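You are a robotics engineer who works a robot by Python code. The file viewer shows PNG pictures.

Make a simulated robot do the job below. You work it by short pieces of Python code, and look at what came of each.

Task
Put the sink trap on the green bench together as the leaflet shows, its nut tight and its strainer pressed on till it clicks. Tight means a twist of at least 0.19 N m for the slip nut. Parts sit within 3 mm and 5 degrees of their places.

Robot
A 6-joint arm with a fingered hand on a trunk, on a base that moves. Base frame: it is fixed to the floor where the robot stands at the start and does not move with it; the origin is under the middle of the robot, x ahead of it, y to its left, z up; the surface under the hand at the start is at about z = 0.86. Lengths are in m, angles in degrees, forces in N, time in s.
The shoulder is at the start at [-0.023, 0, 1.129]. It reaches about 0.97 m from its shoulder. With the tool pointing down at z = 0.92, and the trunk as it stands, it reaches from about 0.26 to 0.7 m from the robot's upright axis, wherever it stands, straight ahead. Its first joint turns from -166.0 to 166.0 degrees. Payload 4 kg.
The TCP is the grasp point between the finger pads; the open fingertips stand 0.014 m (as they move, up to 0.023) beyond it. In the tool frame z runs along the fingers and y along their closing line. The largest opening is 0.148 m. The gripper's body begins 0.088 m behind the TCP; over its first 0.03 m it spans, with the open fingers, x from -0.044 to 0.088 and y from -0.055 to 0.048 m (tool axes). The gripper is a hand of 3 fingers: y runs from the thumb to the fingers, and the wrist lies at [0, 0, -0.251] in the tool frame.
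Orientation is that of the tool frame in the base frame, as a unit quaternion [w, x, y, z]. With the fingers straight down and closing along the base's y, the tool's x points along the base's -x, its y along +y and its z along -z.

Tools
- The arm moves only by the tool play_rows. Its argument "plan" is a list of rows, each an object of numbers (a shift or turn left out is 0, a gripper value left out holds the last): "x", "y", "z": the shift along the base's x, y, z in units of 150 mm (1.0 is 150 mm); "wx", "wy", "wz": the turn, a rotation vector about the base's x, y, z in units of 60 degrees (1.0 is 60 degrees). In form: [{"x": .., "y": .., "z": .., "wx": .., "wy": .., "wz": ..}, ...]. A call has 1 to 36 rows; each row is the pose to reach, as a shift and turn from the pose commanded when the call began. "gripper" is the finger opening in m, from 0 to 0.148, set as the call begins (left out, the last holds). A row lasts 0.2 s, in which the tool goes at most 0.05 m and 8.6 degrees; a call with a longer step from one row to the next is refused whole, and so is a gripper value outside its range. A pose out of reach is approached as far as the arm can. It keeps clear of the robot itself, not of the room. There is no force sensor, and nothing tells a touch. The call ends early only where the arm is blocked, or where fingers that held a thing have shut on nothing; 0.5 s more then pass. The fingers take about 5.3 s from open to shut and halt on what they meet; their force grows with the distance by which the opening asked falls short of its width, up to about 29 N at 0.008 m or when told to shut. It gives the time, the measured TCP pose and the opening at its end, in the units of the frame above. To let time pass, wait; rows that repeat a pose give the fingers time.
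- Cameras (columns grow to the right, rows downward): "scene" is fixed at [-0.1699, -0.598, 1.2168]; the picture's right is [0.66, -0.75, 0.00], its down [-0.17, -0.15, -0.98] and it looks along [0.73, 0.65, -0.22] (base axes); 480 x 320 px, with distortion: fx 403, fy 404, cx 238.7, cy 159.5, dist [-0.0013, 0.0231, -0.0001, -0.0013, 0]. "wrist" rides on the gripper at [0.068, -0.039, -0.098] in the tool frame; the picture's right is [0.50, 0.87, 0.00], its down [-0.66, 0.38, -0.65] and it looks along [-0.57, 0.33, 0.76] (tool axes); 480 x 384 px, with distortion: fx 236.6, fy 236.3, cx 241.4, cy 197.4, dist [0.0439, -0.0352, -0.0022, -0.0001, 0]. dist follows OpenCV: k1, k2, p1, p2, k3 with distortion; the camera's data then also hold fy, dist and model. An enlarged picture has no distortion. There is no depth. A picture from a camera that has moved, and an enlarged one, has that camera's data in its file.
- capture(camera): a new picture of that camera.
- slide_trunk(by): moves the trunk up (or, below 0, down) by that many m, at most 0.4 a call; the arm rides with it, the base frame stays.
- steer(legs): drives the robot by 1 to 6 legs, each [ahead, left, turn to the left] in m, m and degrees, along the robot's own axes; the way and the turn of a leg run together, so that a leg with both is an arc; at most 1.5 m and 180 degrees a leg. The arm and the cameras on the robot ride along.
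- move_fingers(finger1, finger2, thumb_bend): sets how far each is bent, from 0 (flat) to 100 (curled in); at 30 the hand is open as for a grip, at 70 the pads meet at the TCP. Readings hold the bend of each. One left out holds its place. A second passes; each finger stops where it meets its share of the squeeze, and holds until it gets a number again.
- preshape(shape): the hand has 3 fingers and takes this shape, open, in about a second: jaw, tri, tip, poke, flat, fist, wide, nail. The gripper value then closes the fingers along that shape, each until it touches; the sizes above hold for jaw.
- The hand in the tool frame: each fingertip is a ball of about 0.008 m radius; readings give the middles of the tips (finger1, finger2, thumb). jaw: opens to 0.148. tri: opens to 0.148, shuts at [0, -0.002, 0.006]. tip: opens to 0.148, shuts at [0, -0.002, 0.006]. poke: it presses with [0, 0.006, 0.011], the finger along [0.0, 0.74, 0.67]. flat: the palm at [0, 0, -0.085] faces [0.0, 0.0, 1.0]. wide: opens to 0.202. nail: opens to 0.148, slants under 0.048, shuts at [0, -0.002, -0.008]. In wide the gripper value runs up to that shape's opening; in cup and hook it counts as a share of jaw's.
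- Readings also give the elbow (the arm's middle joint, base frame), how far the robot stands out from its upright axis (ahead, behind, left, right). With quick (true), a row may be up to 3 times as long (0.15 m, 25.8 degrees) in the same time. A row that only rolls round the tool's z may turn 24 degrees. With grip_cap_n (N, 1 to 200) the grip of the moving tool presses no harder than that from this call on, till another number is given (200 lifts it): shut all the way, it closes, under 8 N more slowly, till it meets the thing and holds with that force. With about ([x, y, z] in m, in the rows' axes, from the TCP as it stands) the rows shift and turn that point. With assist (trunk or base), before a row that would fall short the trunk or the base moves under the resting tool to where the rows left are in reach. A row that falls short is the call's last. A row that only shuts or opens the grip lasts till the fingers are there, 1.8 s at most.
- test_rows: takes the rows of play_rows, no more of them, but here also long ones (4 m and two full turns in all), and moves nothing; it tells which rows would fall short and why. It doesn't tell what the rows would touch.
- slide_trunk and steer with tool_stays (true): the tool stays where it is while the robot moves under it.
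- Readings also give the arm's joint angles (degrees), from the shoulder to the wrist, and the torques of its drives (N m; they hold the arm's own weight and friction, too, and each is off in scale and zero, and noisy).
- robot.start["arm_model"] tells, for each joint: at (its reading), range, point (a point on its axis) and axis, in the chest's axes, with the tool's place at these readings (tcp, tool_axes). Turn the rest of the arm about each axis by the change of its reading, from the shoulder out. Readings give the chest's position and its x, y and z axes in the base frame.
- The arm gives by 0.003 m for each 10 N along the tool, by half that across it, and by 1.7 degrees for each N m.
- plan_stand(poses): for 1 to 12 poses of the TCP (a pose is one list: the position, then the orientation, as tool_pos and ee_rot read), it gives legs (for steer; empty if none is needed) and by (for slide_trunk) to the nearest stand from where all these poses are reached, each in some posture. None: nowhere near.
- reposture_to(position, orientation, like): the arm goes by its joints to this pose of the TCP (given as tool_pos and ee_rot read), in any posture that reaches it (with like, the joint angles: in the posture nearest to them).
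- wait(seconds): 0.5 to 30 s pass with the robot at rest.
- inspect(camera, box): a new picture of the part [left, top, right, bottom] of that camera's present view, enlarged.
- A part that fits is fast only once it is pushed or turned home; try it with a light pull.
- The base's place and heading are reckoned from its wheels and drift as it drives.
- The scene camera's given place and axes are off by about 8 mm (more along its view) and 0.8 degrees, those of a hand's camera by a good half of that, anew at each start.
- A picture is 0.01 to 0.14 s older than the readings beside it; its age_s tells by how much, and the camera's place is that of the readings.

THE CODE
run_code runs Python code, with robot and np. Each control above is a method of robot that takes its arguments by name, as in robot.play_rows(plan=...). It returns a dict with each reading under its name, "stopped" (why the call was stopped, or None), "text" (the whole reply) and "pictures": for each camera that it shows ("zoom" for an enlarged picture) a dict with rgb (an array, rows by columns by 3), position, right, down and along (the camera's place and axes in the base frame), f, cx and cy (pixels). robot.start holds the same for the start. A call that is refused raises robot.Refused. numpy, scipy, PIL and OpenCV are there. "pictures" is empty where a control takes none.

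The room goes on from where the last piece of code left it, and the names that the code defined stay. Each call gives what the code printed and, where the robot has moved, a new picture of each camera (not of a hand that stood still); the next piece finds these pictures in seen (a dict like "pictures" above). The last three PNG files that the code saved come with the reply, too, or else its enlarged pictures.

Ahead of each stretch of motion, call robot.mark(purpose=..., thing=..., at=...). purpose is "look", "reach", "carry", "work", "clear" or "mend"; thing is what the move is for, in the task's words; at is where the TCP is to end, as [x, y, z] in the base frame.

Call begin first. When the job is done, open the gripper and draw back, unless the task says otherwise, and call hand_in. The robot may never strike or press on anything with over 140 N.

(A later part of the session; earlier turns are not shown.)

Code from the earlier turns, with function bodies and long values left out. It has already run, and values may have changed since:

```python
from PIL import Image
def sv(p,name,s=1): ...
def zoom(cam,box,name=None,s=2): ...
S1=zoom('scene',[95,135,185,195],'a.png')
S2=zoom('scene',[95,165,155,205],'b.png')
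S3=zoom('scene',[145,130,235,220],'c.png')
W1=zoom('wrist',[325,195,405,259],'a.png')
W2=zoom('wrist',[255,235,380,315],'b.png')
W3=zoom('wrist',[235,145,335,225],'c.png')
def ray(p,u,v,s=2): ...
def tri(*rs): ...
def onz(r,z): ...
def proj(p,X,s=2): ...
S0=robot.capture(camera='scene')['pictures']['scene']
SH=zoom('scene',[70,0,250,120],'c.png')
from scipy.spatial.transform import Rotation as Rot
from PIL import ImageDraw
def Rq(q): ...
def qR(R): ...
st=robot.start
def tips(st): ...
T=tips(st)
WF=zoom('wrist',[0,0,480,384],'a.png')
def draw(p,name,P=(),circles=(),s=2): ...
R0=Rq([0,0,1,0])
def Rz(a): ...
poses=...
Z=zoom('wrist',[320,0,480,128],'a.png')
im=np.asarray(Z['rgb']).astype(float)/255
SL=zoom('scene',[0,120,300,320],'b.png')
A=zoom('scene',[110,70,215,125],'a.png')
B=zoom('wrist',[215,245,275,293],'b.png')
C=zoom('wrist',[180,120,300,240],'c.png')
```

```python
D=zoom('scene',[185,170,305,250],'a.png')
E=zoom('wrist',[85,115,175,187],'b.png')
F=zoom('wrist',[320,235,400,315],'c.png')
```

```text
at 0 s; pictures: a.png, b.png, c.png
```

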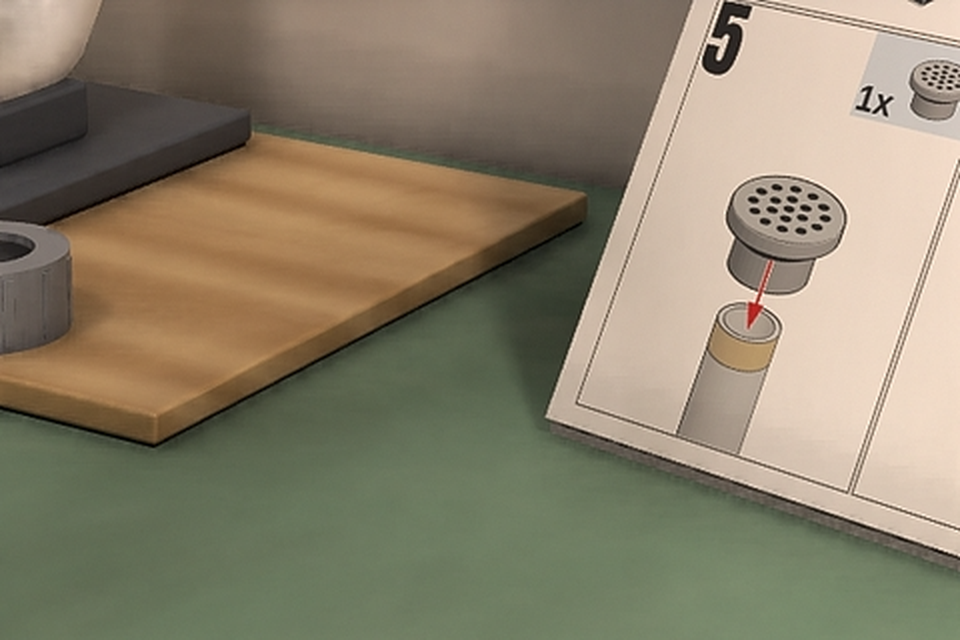

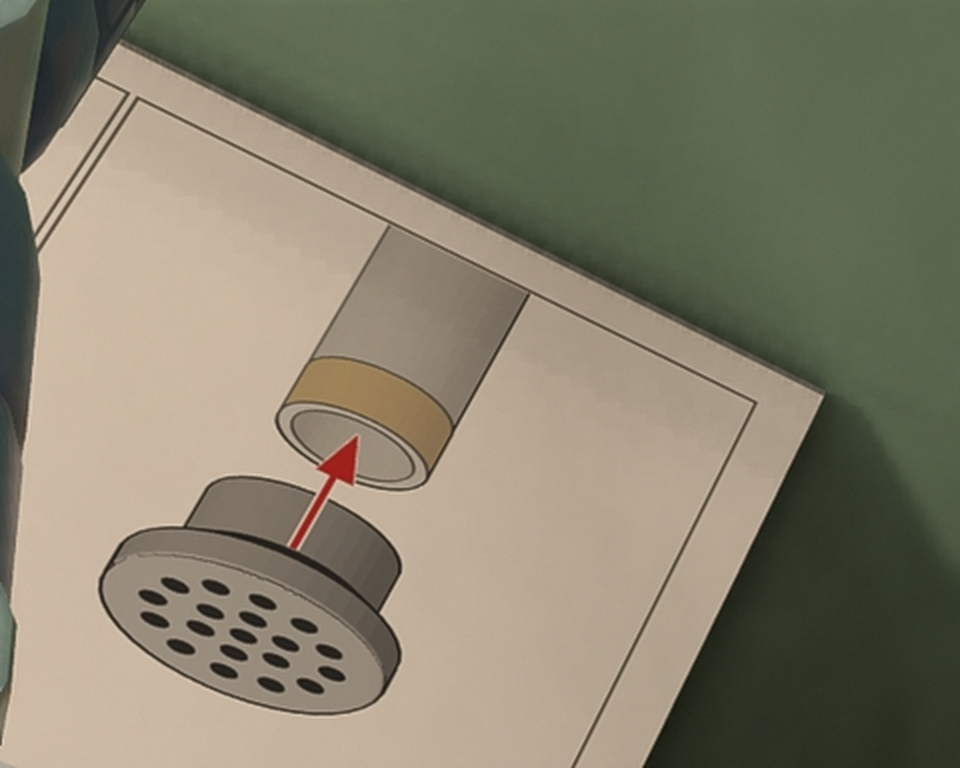

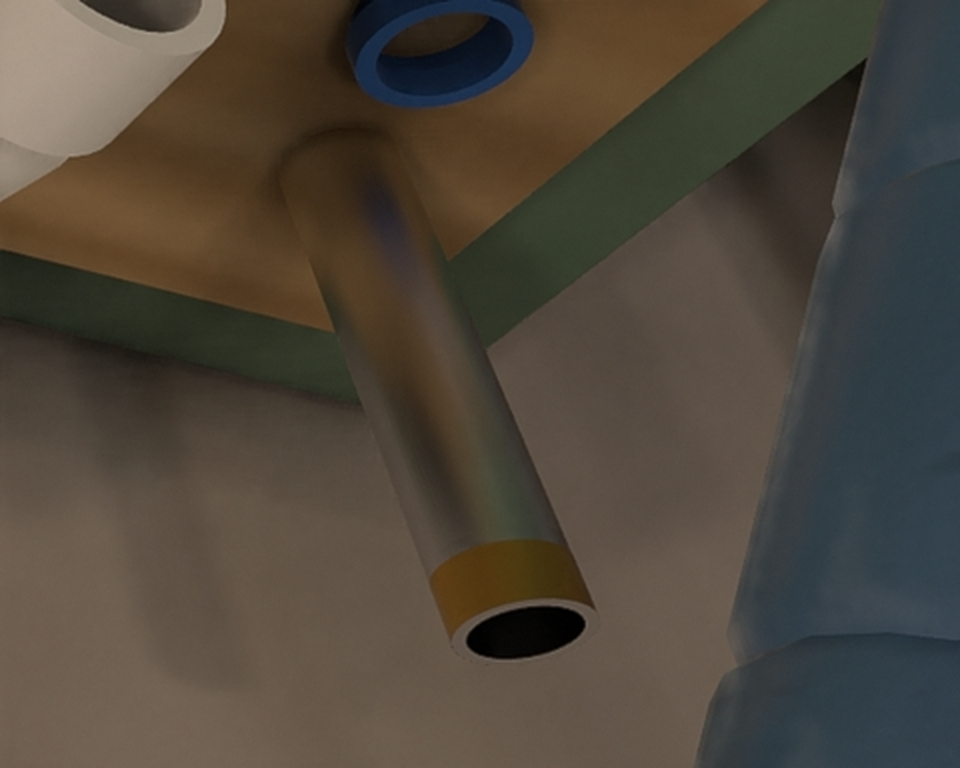

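```python
from scipy.optimize import least_squares
def isscene(p): return abs(p['position'][1]+0.598)<1e-3
def corr(p,c):
    R=np.stack([p['right'],p['down'],p['along']],1)
    U,_,Vt=np.linalg.svd(R);R=U@Vt
    R2=R@Rot.from_rotvec(c[3:6]).as_matrix()
    q=dict(p);q['position']=np.array(p['position'])+R@c[:3];q['right'],q['down'],q['along']=R2.T
    return q
obs0={'pipe':[(S1,473,58),(F,525,632)],
'trap':[(S3,485,59),(W2,196,541)],
'strainer':[(S2,284,253),(W1,674,376)],
'washer':[(S2,584,251),(W1,377,546)],
'nut':[(S3,429,504),(W3,279,294)],
'plateL':[(S3,179,446),(W3,857,592)],
'rail':[(S2,665,462),(W1,186,121)],
'rail2':[(S2,787,421),(W1,86,235)],
'bFR':[(D,156,416),(C,370,106)],
'bBR':[(D,586,194),(C,147,701)],
'L1':[(D,577,403),(E,756,403)],
'L2':[(D,848,492),(E,137,98)],
'L3':[(D,786,206),(E,243,636)],
'L4':[(D,749,331),(E,357,434)],
'h1a':[(A,216,182),(WF,892,339)],'h1b':[(A,166,342),(WF,846,216)],
'hta':[(A,717,186),(WF,110,339)],'htb':[(A,768,349),(WF,143,215)],
}
tn=np.array([[0.071,0.041,0.006],[-0.071,0.041,0.006],[0,-0.082,0.006]])
T=np.array(st['tool_pos'])+tn@R0.T
known0=[(A,149,442,T[0]),(A,666,397,T[1]),(A,814,453,T[2]),(B,471,300,T[1])]
names=list(obs0)
X0=np.array([tri(*[ray(*o) for o in obs0[k]])[0] for k in names])
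nm=np.array([0.5,0.866,0])
def res(x):
    cs,cw=x[:6],x[6:12];X=dict(zip(names,x[12:].reshape(-1,3)));r=[]
    for k in names:
        for p,u,v in obs0[k]:
            q=corr(p,cs if isscene(p) else cw); r+=list((proj(q,X[k])[0]-[u,v])/(3 if k.startswith(('rail','plate')) else 1.5))
    for p,u,v,Xk in known0:
        q=corr(p,cs if isscene(p) else cw); r+=list((proj(q,Xk)[0]-[u,v])/(np.array([2,3]) if isscene(p) else np.array([5,15])))
    r+=list(cs/np.array([.008,.008,.012,.014,.014,.014]))+list(cw/np.array([.004,.004,.006,.008,.008,.008]))
    r+=[(X['bFR'][2]-X['bBR'][2])/0.0005,(X['L1'][2]-X['L2'][2])/0.0002,(X['rail'][2]-X['rail2'][2])/0.0005,(X['rail'][2]-X['bFR'][2]-0.0065)/0.001]
    for a,b in (('h1a','hta'),('h1b','htb')):
        pa=R0.T@(X[a]-st['tool_pos']);pb=R0.T@(X[b]-st['tool_pos'])
        r+=list((pa-2*(pa@nm)*nm-pb)/0.0003)
    return np.array(r)
sol=least_squares(res,np.r_[np.zeros(12),X0.ravel()],x_scale=0.01)
x=sol.x;cs,cw=x[:6].copy(),x[6:12].copy();print(sol.cost,cs,cw)
cov=np.linalg.inv(sol.jac.T@sol.jac);sd=np.sqrt(np.diag(cov));print(sd[:12])
P0=dict(zip(names,x[12:].reshape(-1,3)))
for i,k in enumerate(names): print(k,P0[k],sd[12+3*i:15+3*i])
print(np.round(sol.fun,1))
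def cc(p): return corr(p,cs if isscene(p) else cw)
```

```text
7.802179557232042 [ 0.0091 -0.0011 -0.0045  0.0052  0.0152  0.0033] [-0.0036  0.003   0.0009  0.0009  0.      0.0009]
[0.0016 0.0023 0.003  0.0029 0.002  0.0021 0.0004 0.0007 0.0008 0.0033 0.0024 0.0019]
pipe [0.5905 0.4567 1.0009] [0.0029 0.0044 0.0019]
trap [0.6232 0.2516 1.0262] [0.0024 0.0022 0.0016]
strainer [0.4619 0.4174 0.9018] [0.0016 0.0029 0.0017]
washer [0.534  0.4294 0.8849] [0.002  0.0032 0.002 ]
nut [0.4772 0.1284 0.8986] [0.0013 0.0012 0.0014]
plateL [0.488  0.2872 0.8856] [0.002  0.0027 0.0024]
rail [0.4722 0.3178 0.8792] [0.0015 0.0023 0.0016]
rail2 [0.5018 0.3225 0.8792] [0.0017 0.0024 0.0017]
bFR [0.4594 0.0344 0.8715] [0.0011 0.001  0.0014]
bBR [0.713  0.0713 0.8715] [0.0023 0.0014 0.0015]
L1 [ 0.5472 -0.054   0.8719] [0.0013 0.001  0.0014]
L2 [ 0.5422 -0.153   0.8719] [0.0013 0.0012 0.0014]
L3 [ 0.5797 -0.105   0.9357] [0.0013 0.001  0.0012]
L4 [ 0.5626 -0.1046  0.902 ] [0.0013 0.001  0.0013]
h1a [0.2842 0.0342 1.1968] [0.0007 0.0005 0.0005]
h1b [0.2745 0.0408 1.1649] [0.0007 0.0005 0.0004]
hta [ 0.337  -0.0572  1.1967] [0.0007 0.0005 0.0005]
htb [ 0.3379 -0.0693  1.1651] [0.0007 0.0005 0.0004]
[ 0.1  0.   0.1 -0.   1.  -0.4  0.6 -0.3  0.1  0.   0.1 -0.  -0.2 -0.  -0.2  0.   0.2 -0.   0.1 -0.  -0.  -0.  -0.   0.  -0.5  0.7 -0.5  0.4 -0.5
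  0.1 -0.4  0.2 -0.6 -0.5 -0.5 -0.  -0.1  0.1 -0.1  0.1 -0.2 -0.2 -0.1 -0.   0.3  0.1  0.2 -0.1  0.4 -0.4  0.2 -0.2  0.1 -0.1  0.  -0.   0.5 -0.
 -0.2 -0.2  0.  -0.1  0.5 -0.2  0.5 -0.3 -0.2 -0.1 -0.5  0.6 -0.   0.6 -0.2  0.   0.2 -0.  -0.5  0.6 -0.1  0.9  1.1 -0.1 -0.4  0.4  1.1  0.2 -0.9
  0.7  0.1  0.1  0.   0.1 -0.  -0.1 -0.1  1.2 -0.3 -0.7 -0.4 -0.1  0.7  0.3]
at 0 s; pictures: none, as the robot has not moved
```

```python
def fitcirc(p,uvs,z,s=2):
    P=np.array([onz(ray(cc(p),u,v,s),z) for u,v in uvs])[:,:2]
    A_=np.c_[2*P,np.ones(len(P))];b=(P**2).sum(1);c=np.linalg.lstsq(A_,b,rcond=None)[0]
    r=np.sqrt(c[2]+c[:2]@c[:2]);return c[:2],2*r
def width(p,u1,u2,v,X):
    q=cc(p);w=0
    for u in (u1,u2):
        o,d=ray(q,u,v);n=np.cross(d,[0,0,1]);n/=np.linalg.norm(n);w+=abs((X-o)@n)
    return w
def zat(p,u,v,X,r):
    o,d=ray(cc(p),u,v);t=(np.linalg.norm((X-o)[:2])-r)/np.linalg.norm(d[:2]);return o[2]+t*d[2]
print('pipe d',width(S1,418,528,60,P0['pipe']),'inner',width(S1,429,517,58,P0['pipe']),'bottom',zat(S1,495,488,P0['pipe'],.016),'band',zat(S1,475,113,P0['pipe'],.016))
print('trap d',width(S3,432,539,60,P0['trap']),'inner',width(S3,440,531,60,P0['trap']),'thread bottom',zat(S3,486,110,P0['trap'],.021))
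print('washer d',width(S2,471,697,252,P0['washer']),'inner',width(S2,498,670,250,P0['washer']),'low',width(S2,489,683,318,P0['washer']),[zat(S2,585,v,P0['washer'],r) for v,r in ((281,.021),(322,.021),(341,.018))])
print('strainer d',width(S2,120,449,258,P0['strainer']),'low',width(S2,175,409,380,P0['strainer']),[zat(S2,287,v,P0['strainer'],r) for v,r in ((297,.029),(340,.029),(443,.021))])
print('nut d',width(S3,350,509,508,P0['nut']),'inner',width(S3,382,476,505,P0['nut']),[zat(S3,430,v,P0['nut'],r) for v,r in ((530,.027),(599,.027))])
for u,v in [(0,320),(355,403)]: print('wall',onz(ray(cc(F),u,v),0.862))
for u,v in [(0,722),(190,766)]: print('wall',onz(ray(cc(C),u,v),0.862))
for u,v in [(490,347),(860,65)]: print('bench left',onz(ray(cc(F),u,v),0.862))
for u,v in [(110,312),(132,268),(390,400),(850,460)]: print('bench front',onz(ray(cc(SL),u,v),0.862))
for u,v in [(179,446),(666,382)]: print('plate',onz(ray(cc(S3),u,v),0.8856))
print('plate',onz(ray(cc(W3),420,447),0.8856))
G=zoom('scene',[90,0,330,160],'a.png')
```

```text
pipe d 0.031830197692419876 inner 0.02546246995684361 bottom 0.872324368341926 band 0.9870986679821074
trap d 0.04339612652753801 inner 0.0369086995045771 thread bottom 1.0086187606322357
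washer d 0.04216574678076437 inner 0.03209046180505833 low 0.03627368196095261 [np.float64(0.8845810113012356), np.float64(0.8765035165318393), np.float64(0.8719093935962986)]
strainer d 0.05744304399062676 low 0.041030117264649016 [np.float64(0.9012873207476497), np.float64(0.8933174415464833), np.float64(0.8717893767749681)]
nut d 0.05556954740916444 inner 0.03285155309668772 [np.float64(0.8980815734668834), np.float64(0.873052053214203)]
wall [0.705 0.439 0.862]
wall [0.6852 0.5655 0.862 ]
wall [0.7634 0.0294 0.862 ]
wall [0.7514 0.103  0.862 ]
bench left [0.642  0.5774 0.862 ]
bench left [0.4984 0.5573 0.862 ]
bench front [0.2244 0.3936 0.862 ]
bench front [0.2831 0.4877 0.862 ]
bench front [0.2723 0.089  0.862 ]
bench front [ 0.4005 -0.1898  0.862 ]
plate [0.4879 0.2871 0.8856]
plate [0.6783 0.2053 0.8856]
plate [0.5022 0.1808 0.8856]
at 0 s; pictures: a.png
```

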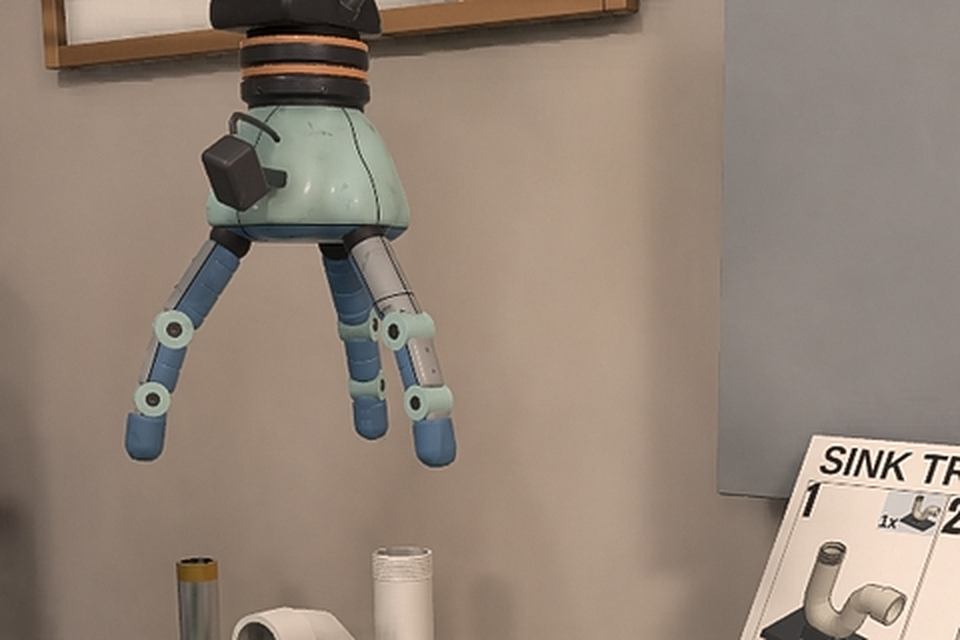

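```python
robot.mark(purpose='reach',thing='tailpiece',at=[0.5905,0.4567,0.982])
r=robot.steer(legs=[[0.07,0.13,0]]);print(r['text']);last=r
```

```text
clock: 1.9
tool_pos: [0.4143, 0.1385, 1.1497]
ee_rot: [0.0, 0.0, 1.0, 0.0]
grip_width: 0.148
shape: jaw
bend: [30.0, 30.0, 30.0]
fingertips: [[0.0706, 0.0405, 0.0057], [-0.0718, 0.0403, 0.0065], [0.0004, -0.0828, 0.0063]]
joint angles: [-1.7, -7.5, 0.0, 113.8, -0.2, 66.4, -88.3]
joint torques: [0.94, -9.31, -0.95, -6.48, 0.0, 0.01, -0.14]
elbow: [0.0809, 0.1283, 1.5028]
trunk travel left (down, up): [-0.279, 0.038]
robot x, y, heading: [0.0674, 0.1251, -0.2]
stands out: [0.428, 0.276, 0.379, 0.26]
chest position: [0.0155, 0.129, 1.1326]
chest axes: [[0.9918, 0.0002, -0.1278], [-0.0001, 1.0, 0.0008], [0.1278, -0.0008, 0.9918]]
at 2 s; pictures: scene, wrist
```

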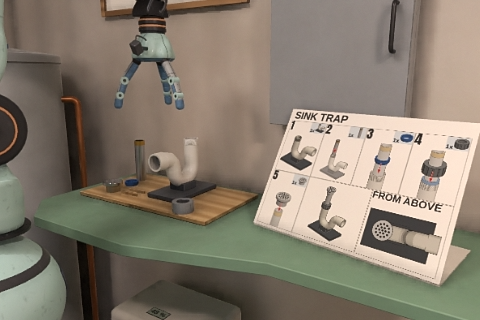

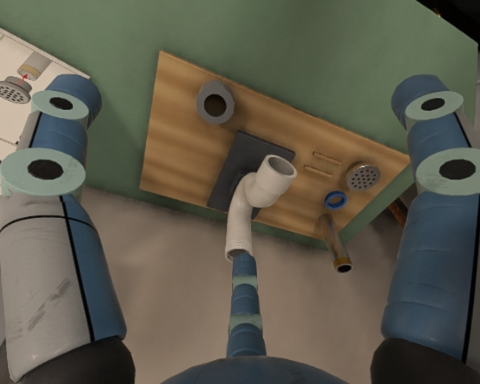

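```python
import cv2
def full(cam): return robot.capture(camera=cam)['pictures'][cam]
def pix(p,X):
    q=cc(p);d=np.array(X)-q['position'];z=d@q['along'];x=d@q['right']/z;y=d@q['down']/z
    k1,k2,p1,p2,k3=p['dist'];r2=x*x+y*y;k=1+k1*r2+k2*r2*r2
    return p['cx']+p['f']*(x*k+2*p1*x*y+p2*(r2+2*x*x)),p['cy']+p['fy']*(y*k+p1*(r2+2*y*y)+2*p2*x*y),z
def zat3(cam,X,size,name=None,p=None):
    p=p or full(cam);u,v,z=pix(p,X);H,W=p['rgb'].shape[:2]
    w=min(W,max(size*p['f']/z,60));h=w*H/W
    l=min(max(u-w/2,0),W-w);t=min(max(v-h/2,0),H-h)
    return zoom(cam,[int(l),int(t),int(l+w),int(t+h)],name)
def sheet(ps,name,cols=2,s=1):
    ims=[Image.fromarray(np.asarray(p['rgb']).astype('uint8')) if isinstance(p,dict) else p for p in ps]
    w=max(i.width for i in ims);h=max(i.height for i in ims);rows=(len(ims)+cols-1)//cols
    S=Image.new('RGB',(w*cols,h*rows))
    for i,im in enumerate(ims): S.paste(im,((i%cols)*w,(i//cols)*h))
    if s!=1: S=S.resize((int(S.width*s),int(S.height*s)),Image.LANCZOS)
    S.save(name)
st1=last
pw=full('wrist')
V1={k:zat3('wrist',P0[k],0.1,p=pw) for k in ['pipe','washer','strainer','nut','bFR','bBR','L3','trap']}
V1s=zat3('scene',np.array(last['tool_pos'])+[0,0,0.02],0.22,'b.png')
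sheet(list(V1.values()),'a.png',cols=3)
```

```text
at 2 s; pictures: b.png, a.png
```

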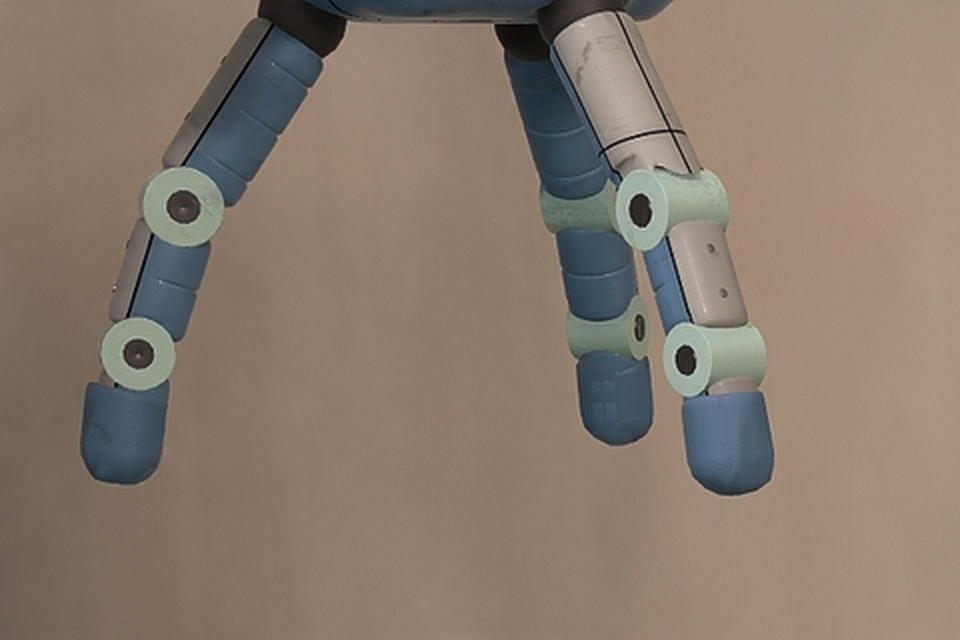

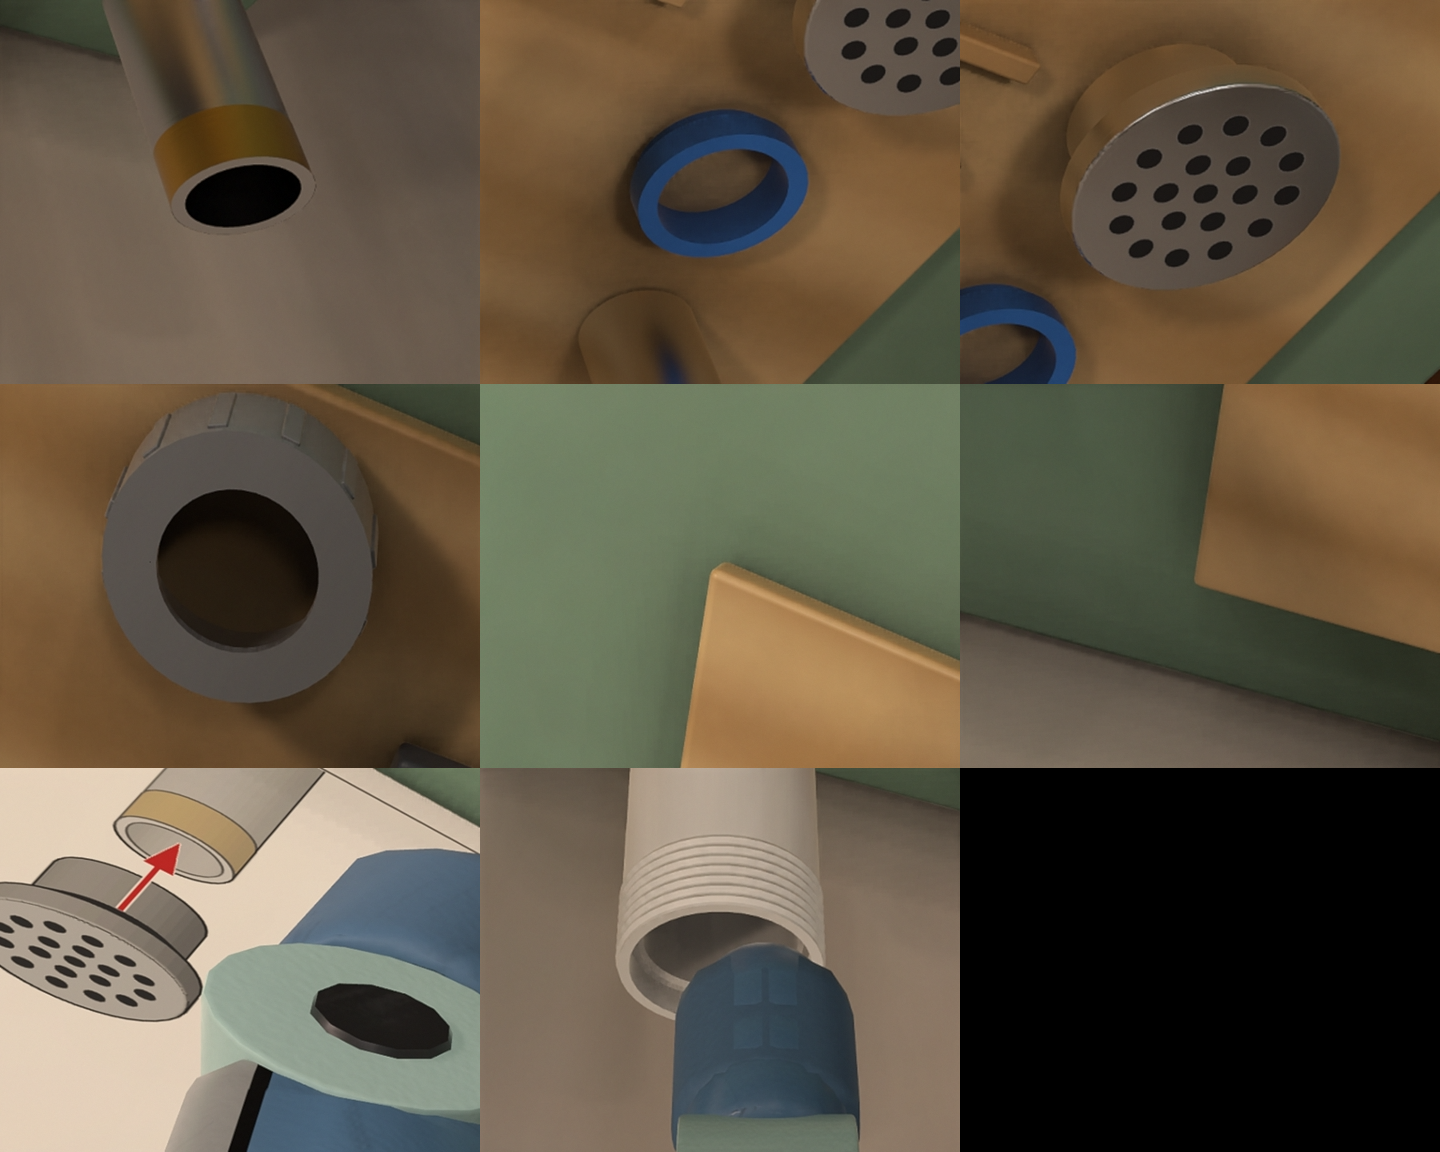

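```python
o1={'pipe':(243,196),'washer':(723-480,196),'strainer':(1206-960,194),'nut':(238,571-384),'bFR':(713-480,574-384),'bBR':(1196-960,582-384),'L3':(76,968-768),'trap':(721-480,963-768)}
for k,uv in o1.items(): print(k,(onz(ray(cc(V1[k]),*uv,s=1),P0[k][2])-P0[k])*1000)
cmd=dict(p=np.array(last['tool_pos']),R=Rq(last['ee_rot']))
from scipy.interpolate import PchipInterpolator
def mkrows(wps,v=0.035,w=7.0,nmin=1):
    # wps: list of (pos, R or None)
    Q=[np.zeros(6)]
    for p,R in wps:
        rv=Q[-1][3:] if R is None else Rot.from_matrix(R@cmd['R'].T).as_rotvec(degrees=True)
        Q.append(np.r_[np.array(p)-cmd['p'],rv])
    Q=np.array(Q);d=np.diff(Q,axis=0)
    L=np.r_[0,np.cumsum(np.maximum(np.maximum(np.linalg.norm(d[:,:3],axis=1)/v,np.linalg.norm(d[:,3:],axis=1)/w),1e-3))]
    f=PchipInterpolator(L,Q);n=max(nmin,int(np.ceil(L[-1]*1.25)))
    while True:
        t=np.arange(1,n+1)/n;s=0.5*t+0.5*(3*t*t-2*t**3);Y=f(s*L[-1]);dd=np.diff(np.r_[np.zeros((1,6)),Y],axis=0)
        if np.linalg.norm(dd[:,:3],axis=1).max()<0.048 and np.linalg.norm(dd[:,3:],axis=1).max()<8.4: break
        n+=1
    return Y
def torows(Y): return [dict(x=float(y[0]/.15),y=float(y[1]/.15),z=float(y[2]/.15),wx=float(y[3]/60),wy=float(y[4]/60),wz=float(y[5]/60)) for y in Y]
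def show(r):
    R=Rq(r['ee_rot']);e=Rot.from_matrix(R@cmd['R'].T).as_rotvec(degrees=True)
    print('t',r['clock'],'pos',r['tool_pos'],'err mm',np.round((np.array(r['tool_pos'])-cmd['p'])*1000,1),'roterr',np.round(e,2),'grip',r['grip_width'],'stopped',r['stopped'])
    print('  tips',r['fingertips'],'bend',r['bend'],'\n  q',r['joint angles'],'tau',r['joint torques'])
def play(Y,**kw):
    global last
    r=robot.play_rows(plan=torows(Y),**kw);last=r
    cmd['p']=cmd['p']+Y[-1][:3];cmd['R']=Rot.from_rotvec(Y[-1][3:],degrees=True).as_matrix()@cmd['R']
    show(r)
    if r['stopped']: print(r['text'])
    return r
def go(wps,v=0.035,w=7.0,nmin=1,**kw): return play(mkrows(wps,v,w,nmin),**kw)
RW=Rz(-43)@R0
wps=[([0.56,0.40,1.10],RW),([0.5905,0.4567,1.045],RW)]
Y=mkrows(wps);print(len(Y));t=robot.test_rows(plan=torows(Y));print(t['text'])
```

```text
pipe [0.7891 0.8016 0.    ]
washer [ 0.1184 -0.2765  0.    ]
strainer [-0.5228 -0.3711  0.    ]
nut [-0.4103 -1.5535  0.    ]
bFR [ 0.1831 -1.6369  0.    ]
bBR [ 1.6331 -1.9602  0.    ]
L3 [ 1.8794 -2.1752  0.    ]
trap [-0.1401 -1.4267  0.    ]
14
every row is in reach
fingertips at the last pose, as now bent (base frame): [[0.566, 0.536, 1.039], [0.67, 0.439, 1.039], [0.534, 0.397, 1.039]]
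at 2 s; pictures: scene, wrist
```

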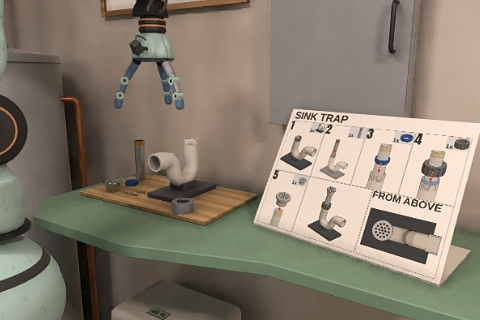

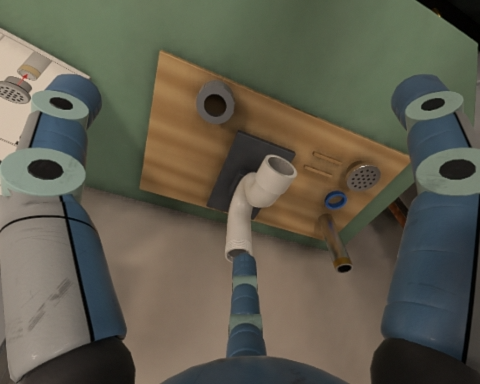

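```python
robot.mark(purpose='reach',thing='tailpiece',at=[0.5905,0.4567,0.982])
r=go([([0.56,0.40,1.09],RW),([0.5905,0.4567,1.035],RW)],gripper=0.06)
print(r['text'])
st2=last
pw=full('wrist');sv(pw,'c.png',2)
V2={k:zat3('wrist',P0[k],0.08,p=pw) for k in ['pipe','washer','strainer','trap','nut']}
V2s=zat3('scene',np.array(last['tool_pos'])+[0,0,0.0],0.2,'b.png')
sheet(list(V2.values()),'a.png',cols=3)
```

```text
t 5.3 pos [0.5909, 0.458, 1.0358] err mm [0.4 1.3 0.8] roterr [-0.06  0.15 -0.07] grip 0.0592 stopped None
  tips [[0.0322, 0.0191, 0.0056], [-0.0323, 0.0192, 0.0062], [-0.0002, -0.0379, 0.0061]] bend [54.0, 54.0, 54.0] 
  q [-32.3, 40.1, 0.0, 62.2, -4.2, 71.7, -13.6] tau [-0.74, -23.71, -1.0, -6.5, -0.01, -0.01, -0.14]
clock: 5.3
tool_pos: [0.5909, 0.458, 1.0358]
ee_rot: [-0.001, 0.367, 0.93, -0.001]
grip_width: 0.0592
shape: jaw
bend: [54.0, 54.0, 54.0]
fingertips: [[0.0322, 0.0191, 0.0056], [-0.0323, 0.0192, 0.0062], [-0.0002, -0.0379, 0.0061]]
joint angles: [-32.3, 40.1, 0.0, 62.2, -4.2, 71.7, -13.6]
joint torques: [-0.74, -23.71, -1.0, -6.5, -0.01, -0.01, -0.14]
elbow: [0.3064, 0.2735, 1.3602]
joints allow a turn about the tool's z of: [180.0, -150.0]
trunk travel left (down, up): [-0.279, 0.038]
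robot x, y, heading: [0.0677, 0.1255, -0.2]
stands out: [0.595, 0.275, 0.401, 0.26]
chest position: [0.0153, 0.13, 1.1325]
chest axes: [[0.9918, 0.0001, -0.1281], [0.0, 1.0, 0.0001], [0.1281, -0.0001, 0.9918]]
at 5 s; pictures: scene, wrist, c.png, b.png, a.png
```

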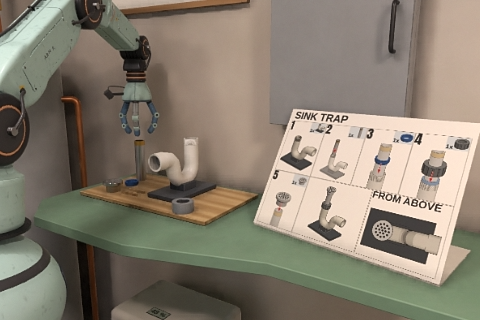

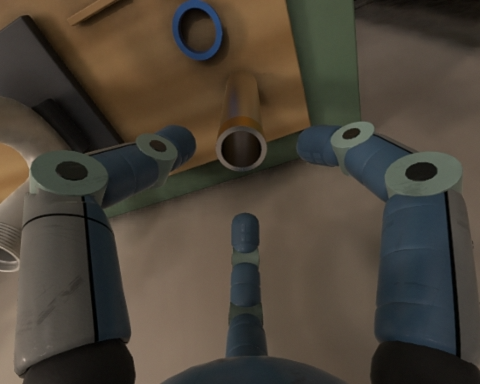

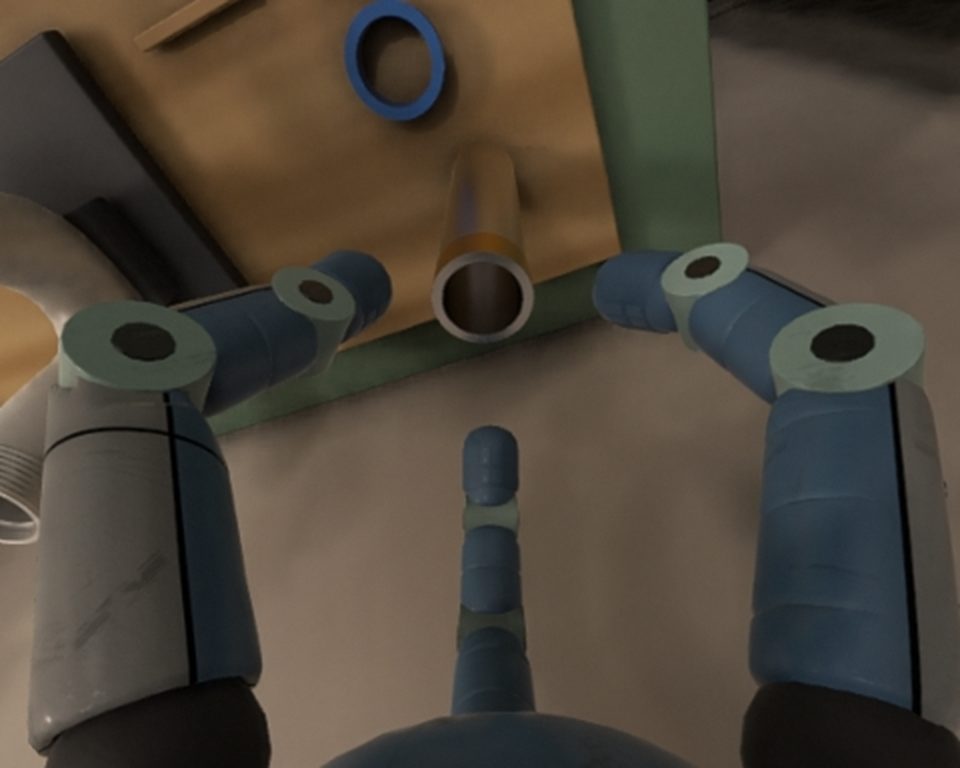

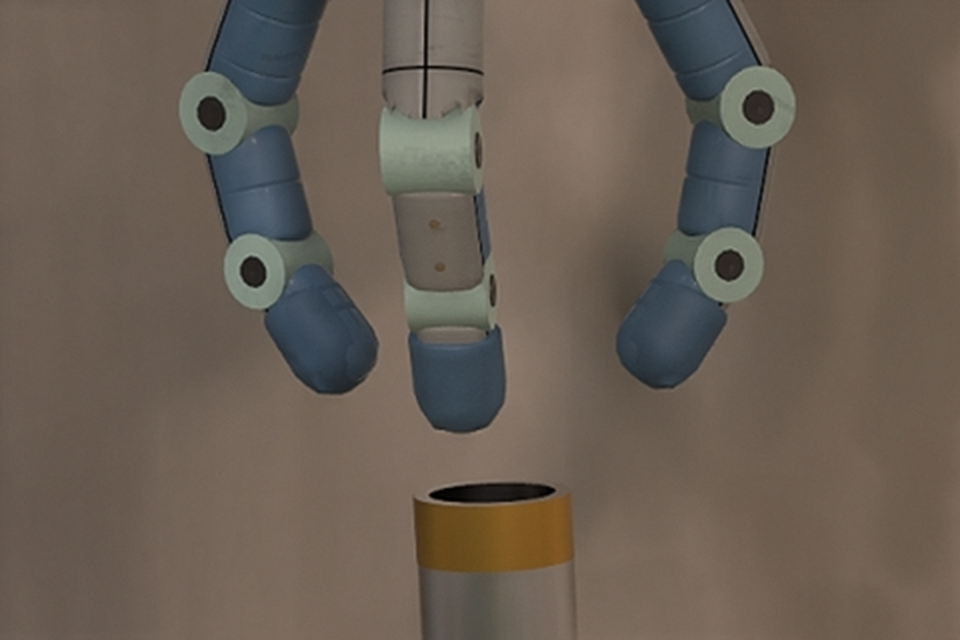

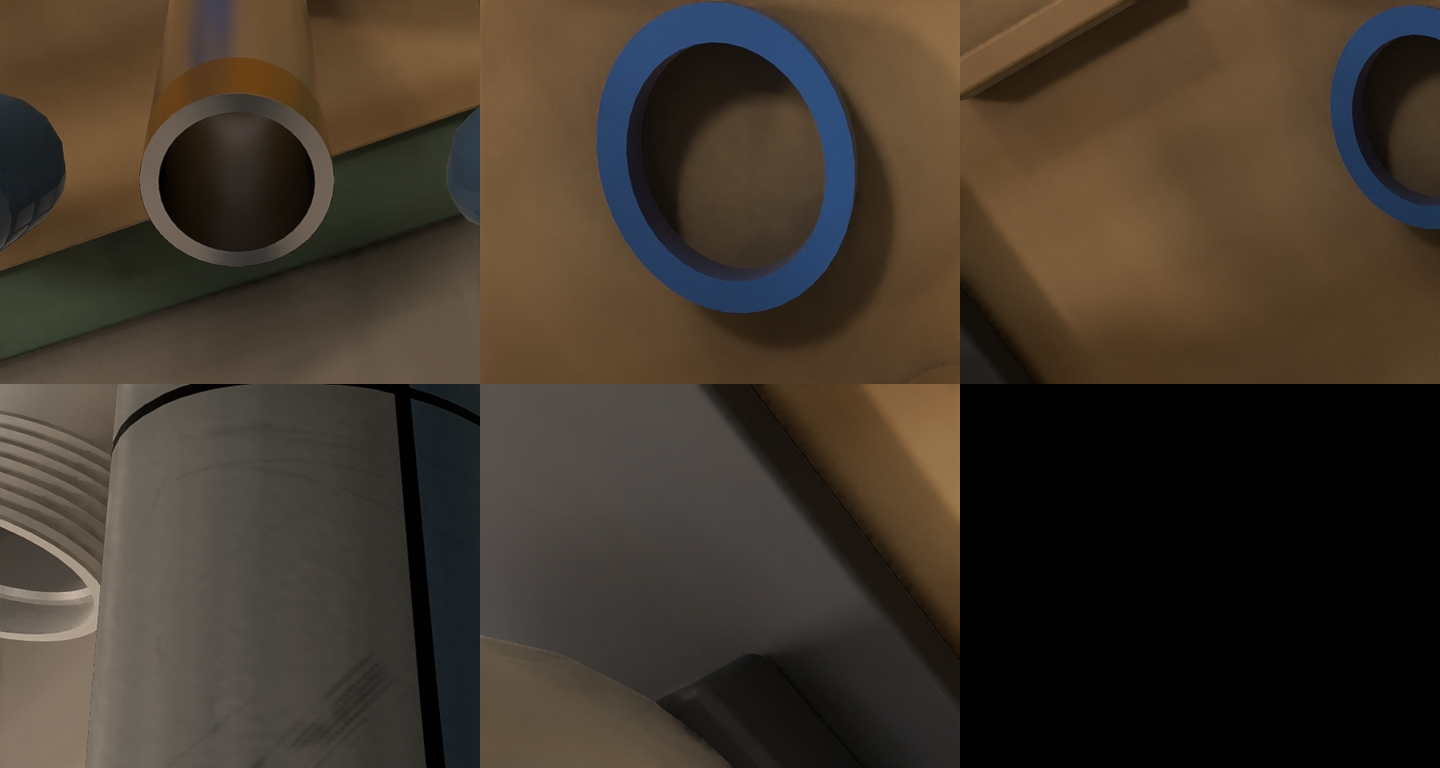

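```python
from scipy.ndimage import map_coordinates, gaussian_filter
def rim(p,c,dia,srch=(0.0025,0.0008,0.0005),arcs=None,fixd=False,Rm=np.eye(3),pol=0):
    q=cc(p);im=gaussian_filter(np.asarray(p['rgb']).astype(float),(0.7,0.7,0));H,W=im.shape[:2]
    c=np.array(c,float);r=dia/2
    a=np.radians(np.arange(0,360,3.0)) if arcs is None else np.radians(np.concatenate([np.arange(a0,a1,3.0) for a0,a1 in arcs]))
    U=np.stack([np.cos(a),np.sin(a),0*a],1)@Rm.T
    for sr in srch:
        t=np.linspace(-sr,sr,61);P=[]
        for u in U:
            X=c+np.outer(r+t,u);uv=proj(q,X,1)
            if uv.min()<1 or uv[:,0].max()>W-2 or uv[:,1].max()>H-2: continue
            I=np.stack([map_coordinates(im[...,k],[uv[:,1],uv[:,0]],order=1) for k in range(3)],1)
            step=np.linalg.norm(uv[1]-uv[0]);I=gaussian_filter(I,(min(8,0.5/step),0),mode='nearest')
            gI=np.gradient(I,axis=0)
            g=np.linalg.norm(gI,axis=1) if pol==0 else pol*gI.sum(1)
            i=g.argmax()
            if 0<i<60: P.append(X[i])
        P=np.array(P);L=(P-c)@Rm
        f=lambda x:np.hypot(L[:,0]-x[0],L[:,1]-x[1])-(r if fixd else x[2])
        s_=least_squares(f,[0,0,r],loss='cauchy',f_scale=sr/8,x_scale=1e-3)
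        c=c+Rm@np.array([s_.x[0],s_.x[1],0]);r=r if fixd else s_.x[2]
    inl=np.abs(s_.fun)<0.00025
    I=Image.fromarray(np.asarray(p['rgb']).astype('uint8'));d=ImageDraw.Draw(I)
    for (u,v),k in zip(proj(q,P,1),inl): d.point([u+0.5,v+0.5],fill='lime' if k else 'red')
    return dict(c=c,d=2*r,uv=proj(q,c,1)[0],inl=inl.mean(),n=len(P),im=I)
def guess(p,u,v,z,s=1): return onz(ray(cc(p),u,v,s),z)
DI={'pipe':0.0255,'washer':0.0322,'nut':0.033,'trap':0.037}
Sz={k:zat3('scene',P0[k],0.1,p=S0) for k in ['washer','nut','trap','strainer','pipe']}
OB={k:[] for k in DI};ims=[]
cand=[('pipe',Sz['pipe'],None,'s'),('pipe',F,None,0),('pipe',V1['pipe'],o1['pipe'],1),('pipe',V2['pipe'],(237,183),2),
('washer',Sz['washer'],None,'s'),('washer',W1,None,0),('washer',V1['washer'],o1['washer'],1),('washer',V2['washer'],(246,165),2),
('nut',Sz['nut'],None,'s'),('nut',W3,None,0),('nut',V1['nut'],o1['nut'],1),
('trap',Sz['trap'],None,'s'),('trap',W2,None,0),('trap',V1['trap'],o1['trap'],1)]
for k,p,uv,vw in cand:
    c=P0[k] if uv is None else guess(p,*uv,P0[k][2])
    f=rim(p,c,DI[k],pol=1,srch=(0.002,0.0012,0.001));print(k,vw,f['c'],round(f['d']*1000,2),round(f['inl'],2),f['n']);ims.append(f['im']);OB[k].append((p,*f['uv'],vw,0.5))
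sheet(ims,'a.png',cols=4)
```

```text
pipe s [0.5911 0.458  1.0009] 25.52 0.61 120
pipe 0 [0.5906 0.4569 1.0009] 25.49 0.93 120
pipe 1 [0.5914 0.4575 1.0009] 25.93 1.0 120
pipe 2 [0.589  0.4562 1.0009] 25.87 1.0 120
washer s [0.5339 0.4293 0.8849] 32.35 0.85 120
washer 0 [0.5345 0.4295 0.8849] 32.43 0.99 120
washer 1 [0.5345 0.4292 0.8849] 32.65 0.89 120
washer 2 [0.5334 0.4302 0.8849] 32.46 0.98 120
nut s [0.4766 0.1279 0.8986] 32.76 0.93 120
nut 0 [0.4775 0.1285 0.8986] 32.79 1.0 120
nut 1 [0.4773 0.1269 0.8986] 32.99 0.98 120
trap s [0.6227 0.2519 1.0262] 37.38 0.53 120
trap 0 [0.6233 0.2517 1.0262] 37.58 0.96 120
trap 1 [0.6245 0.2508 1.0262] 38.06 0.72 120
at 5 s; pictures: a.png
```

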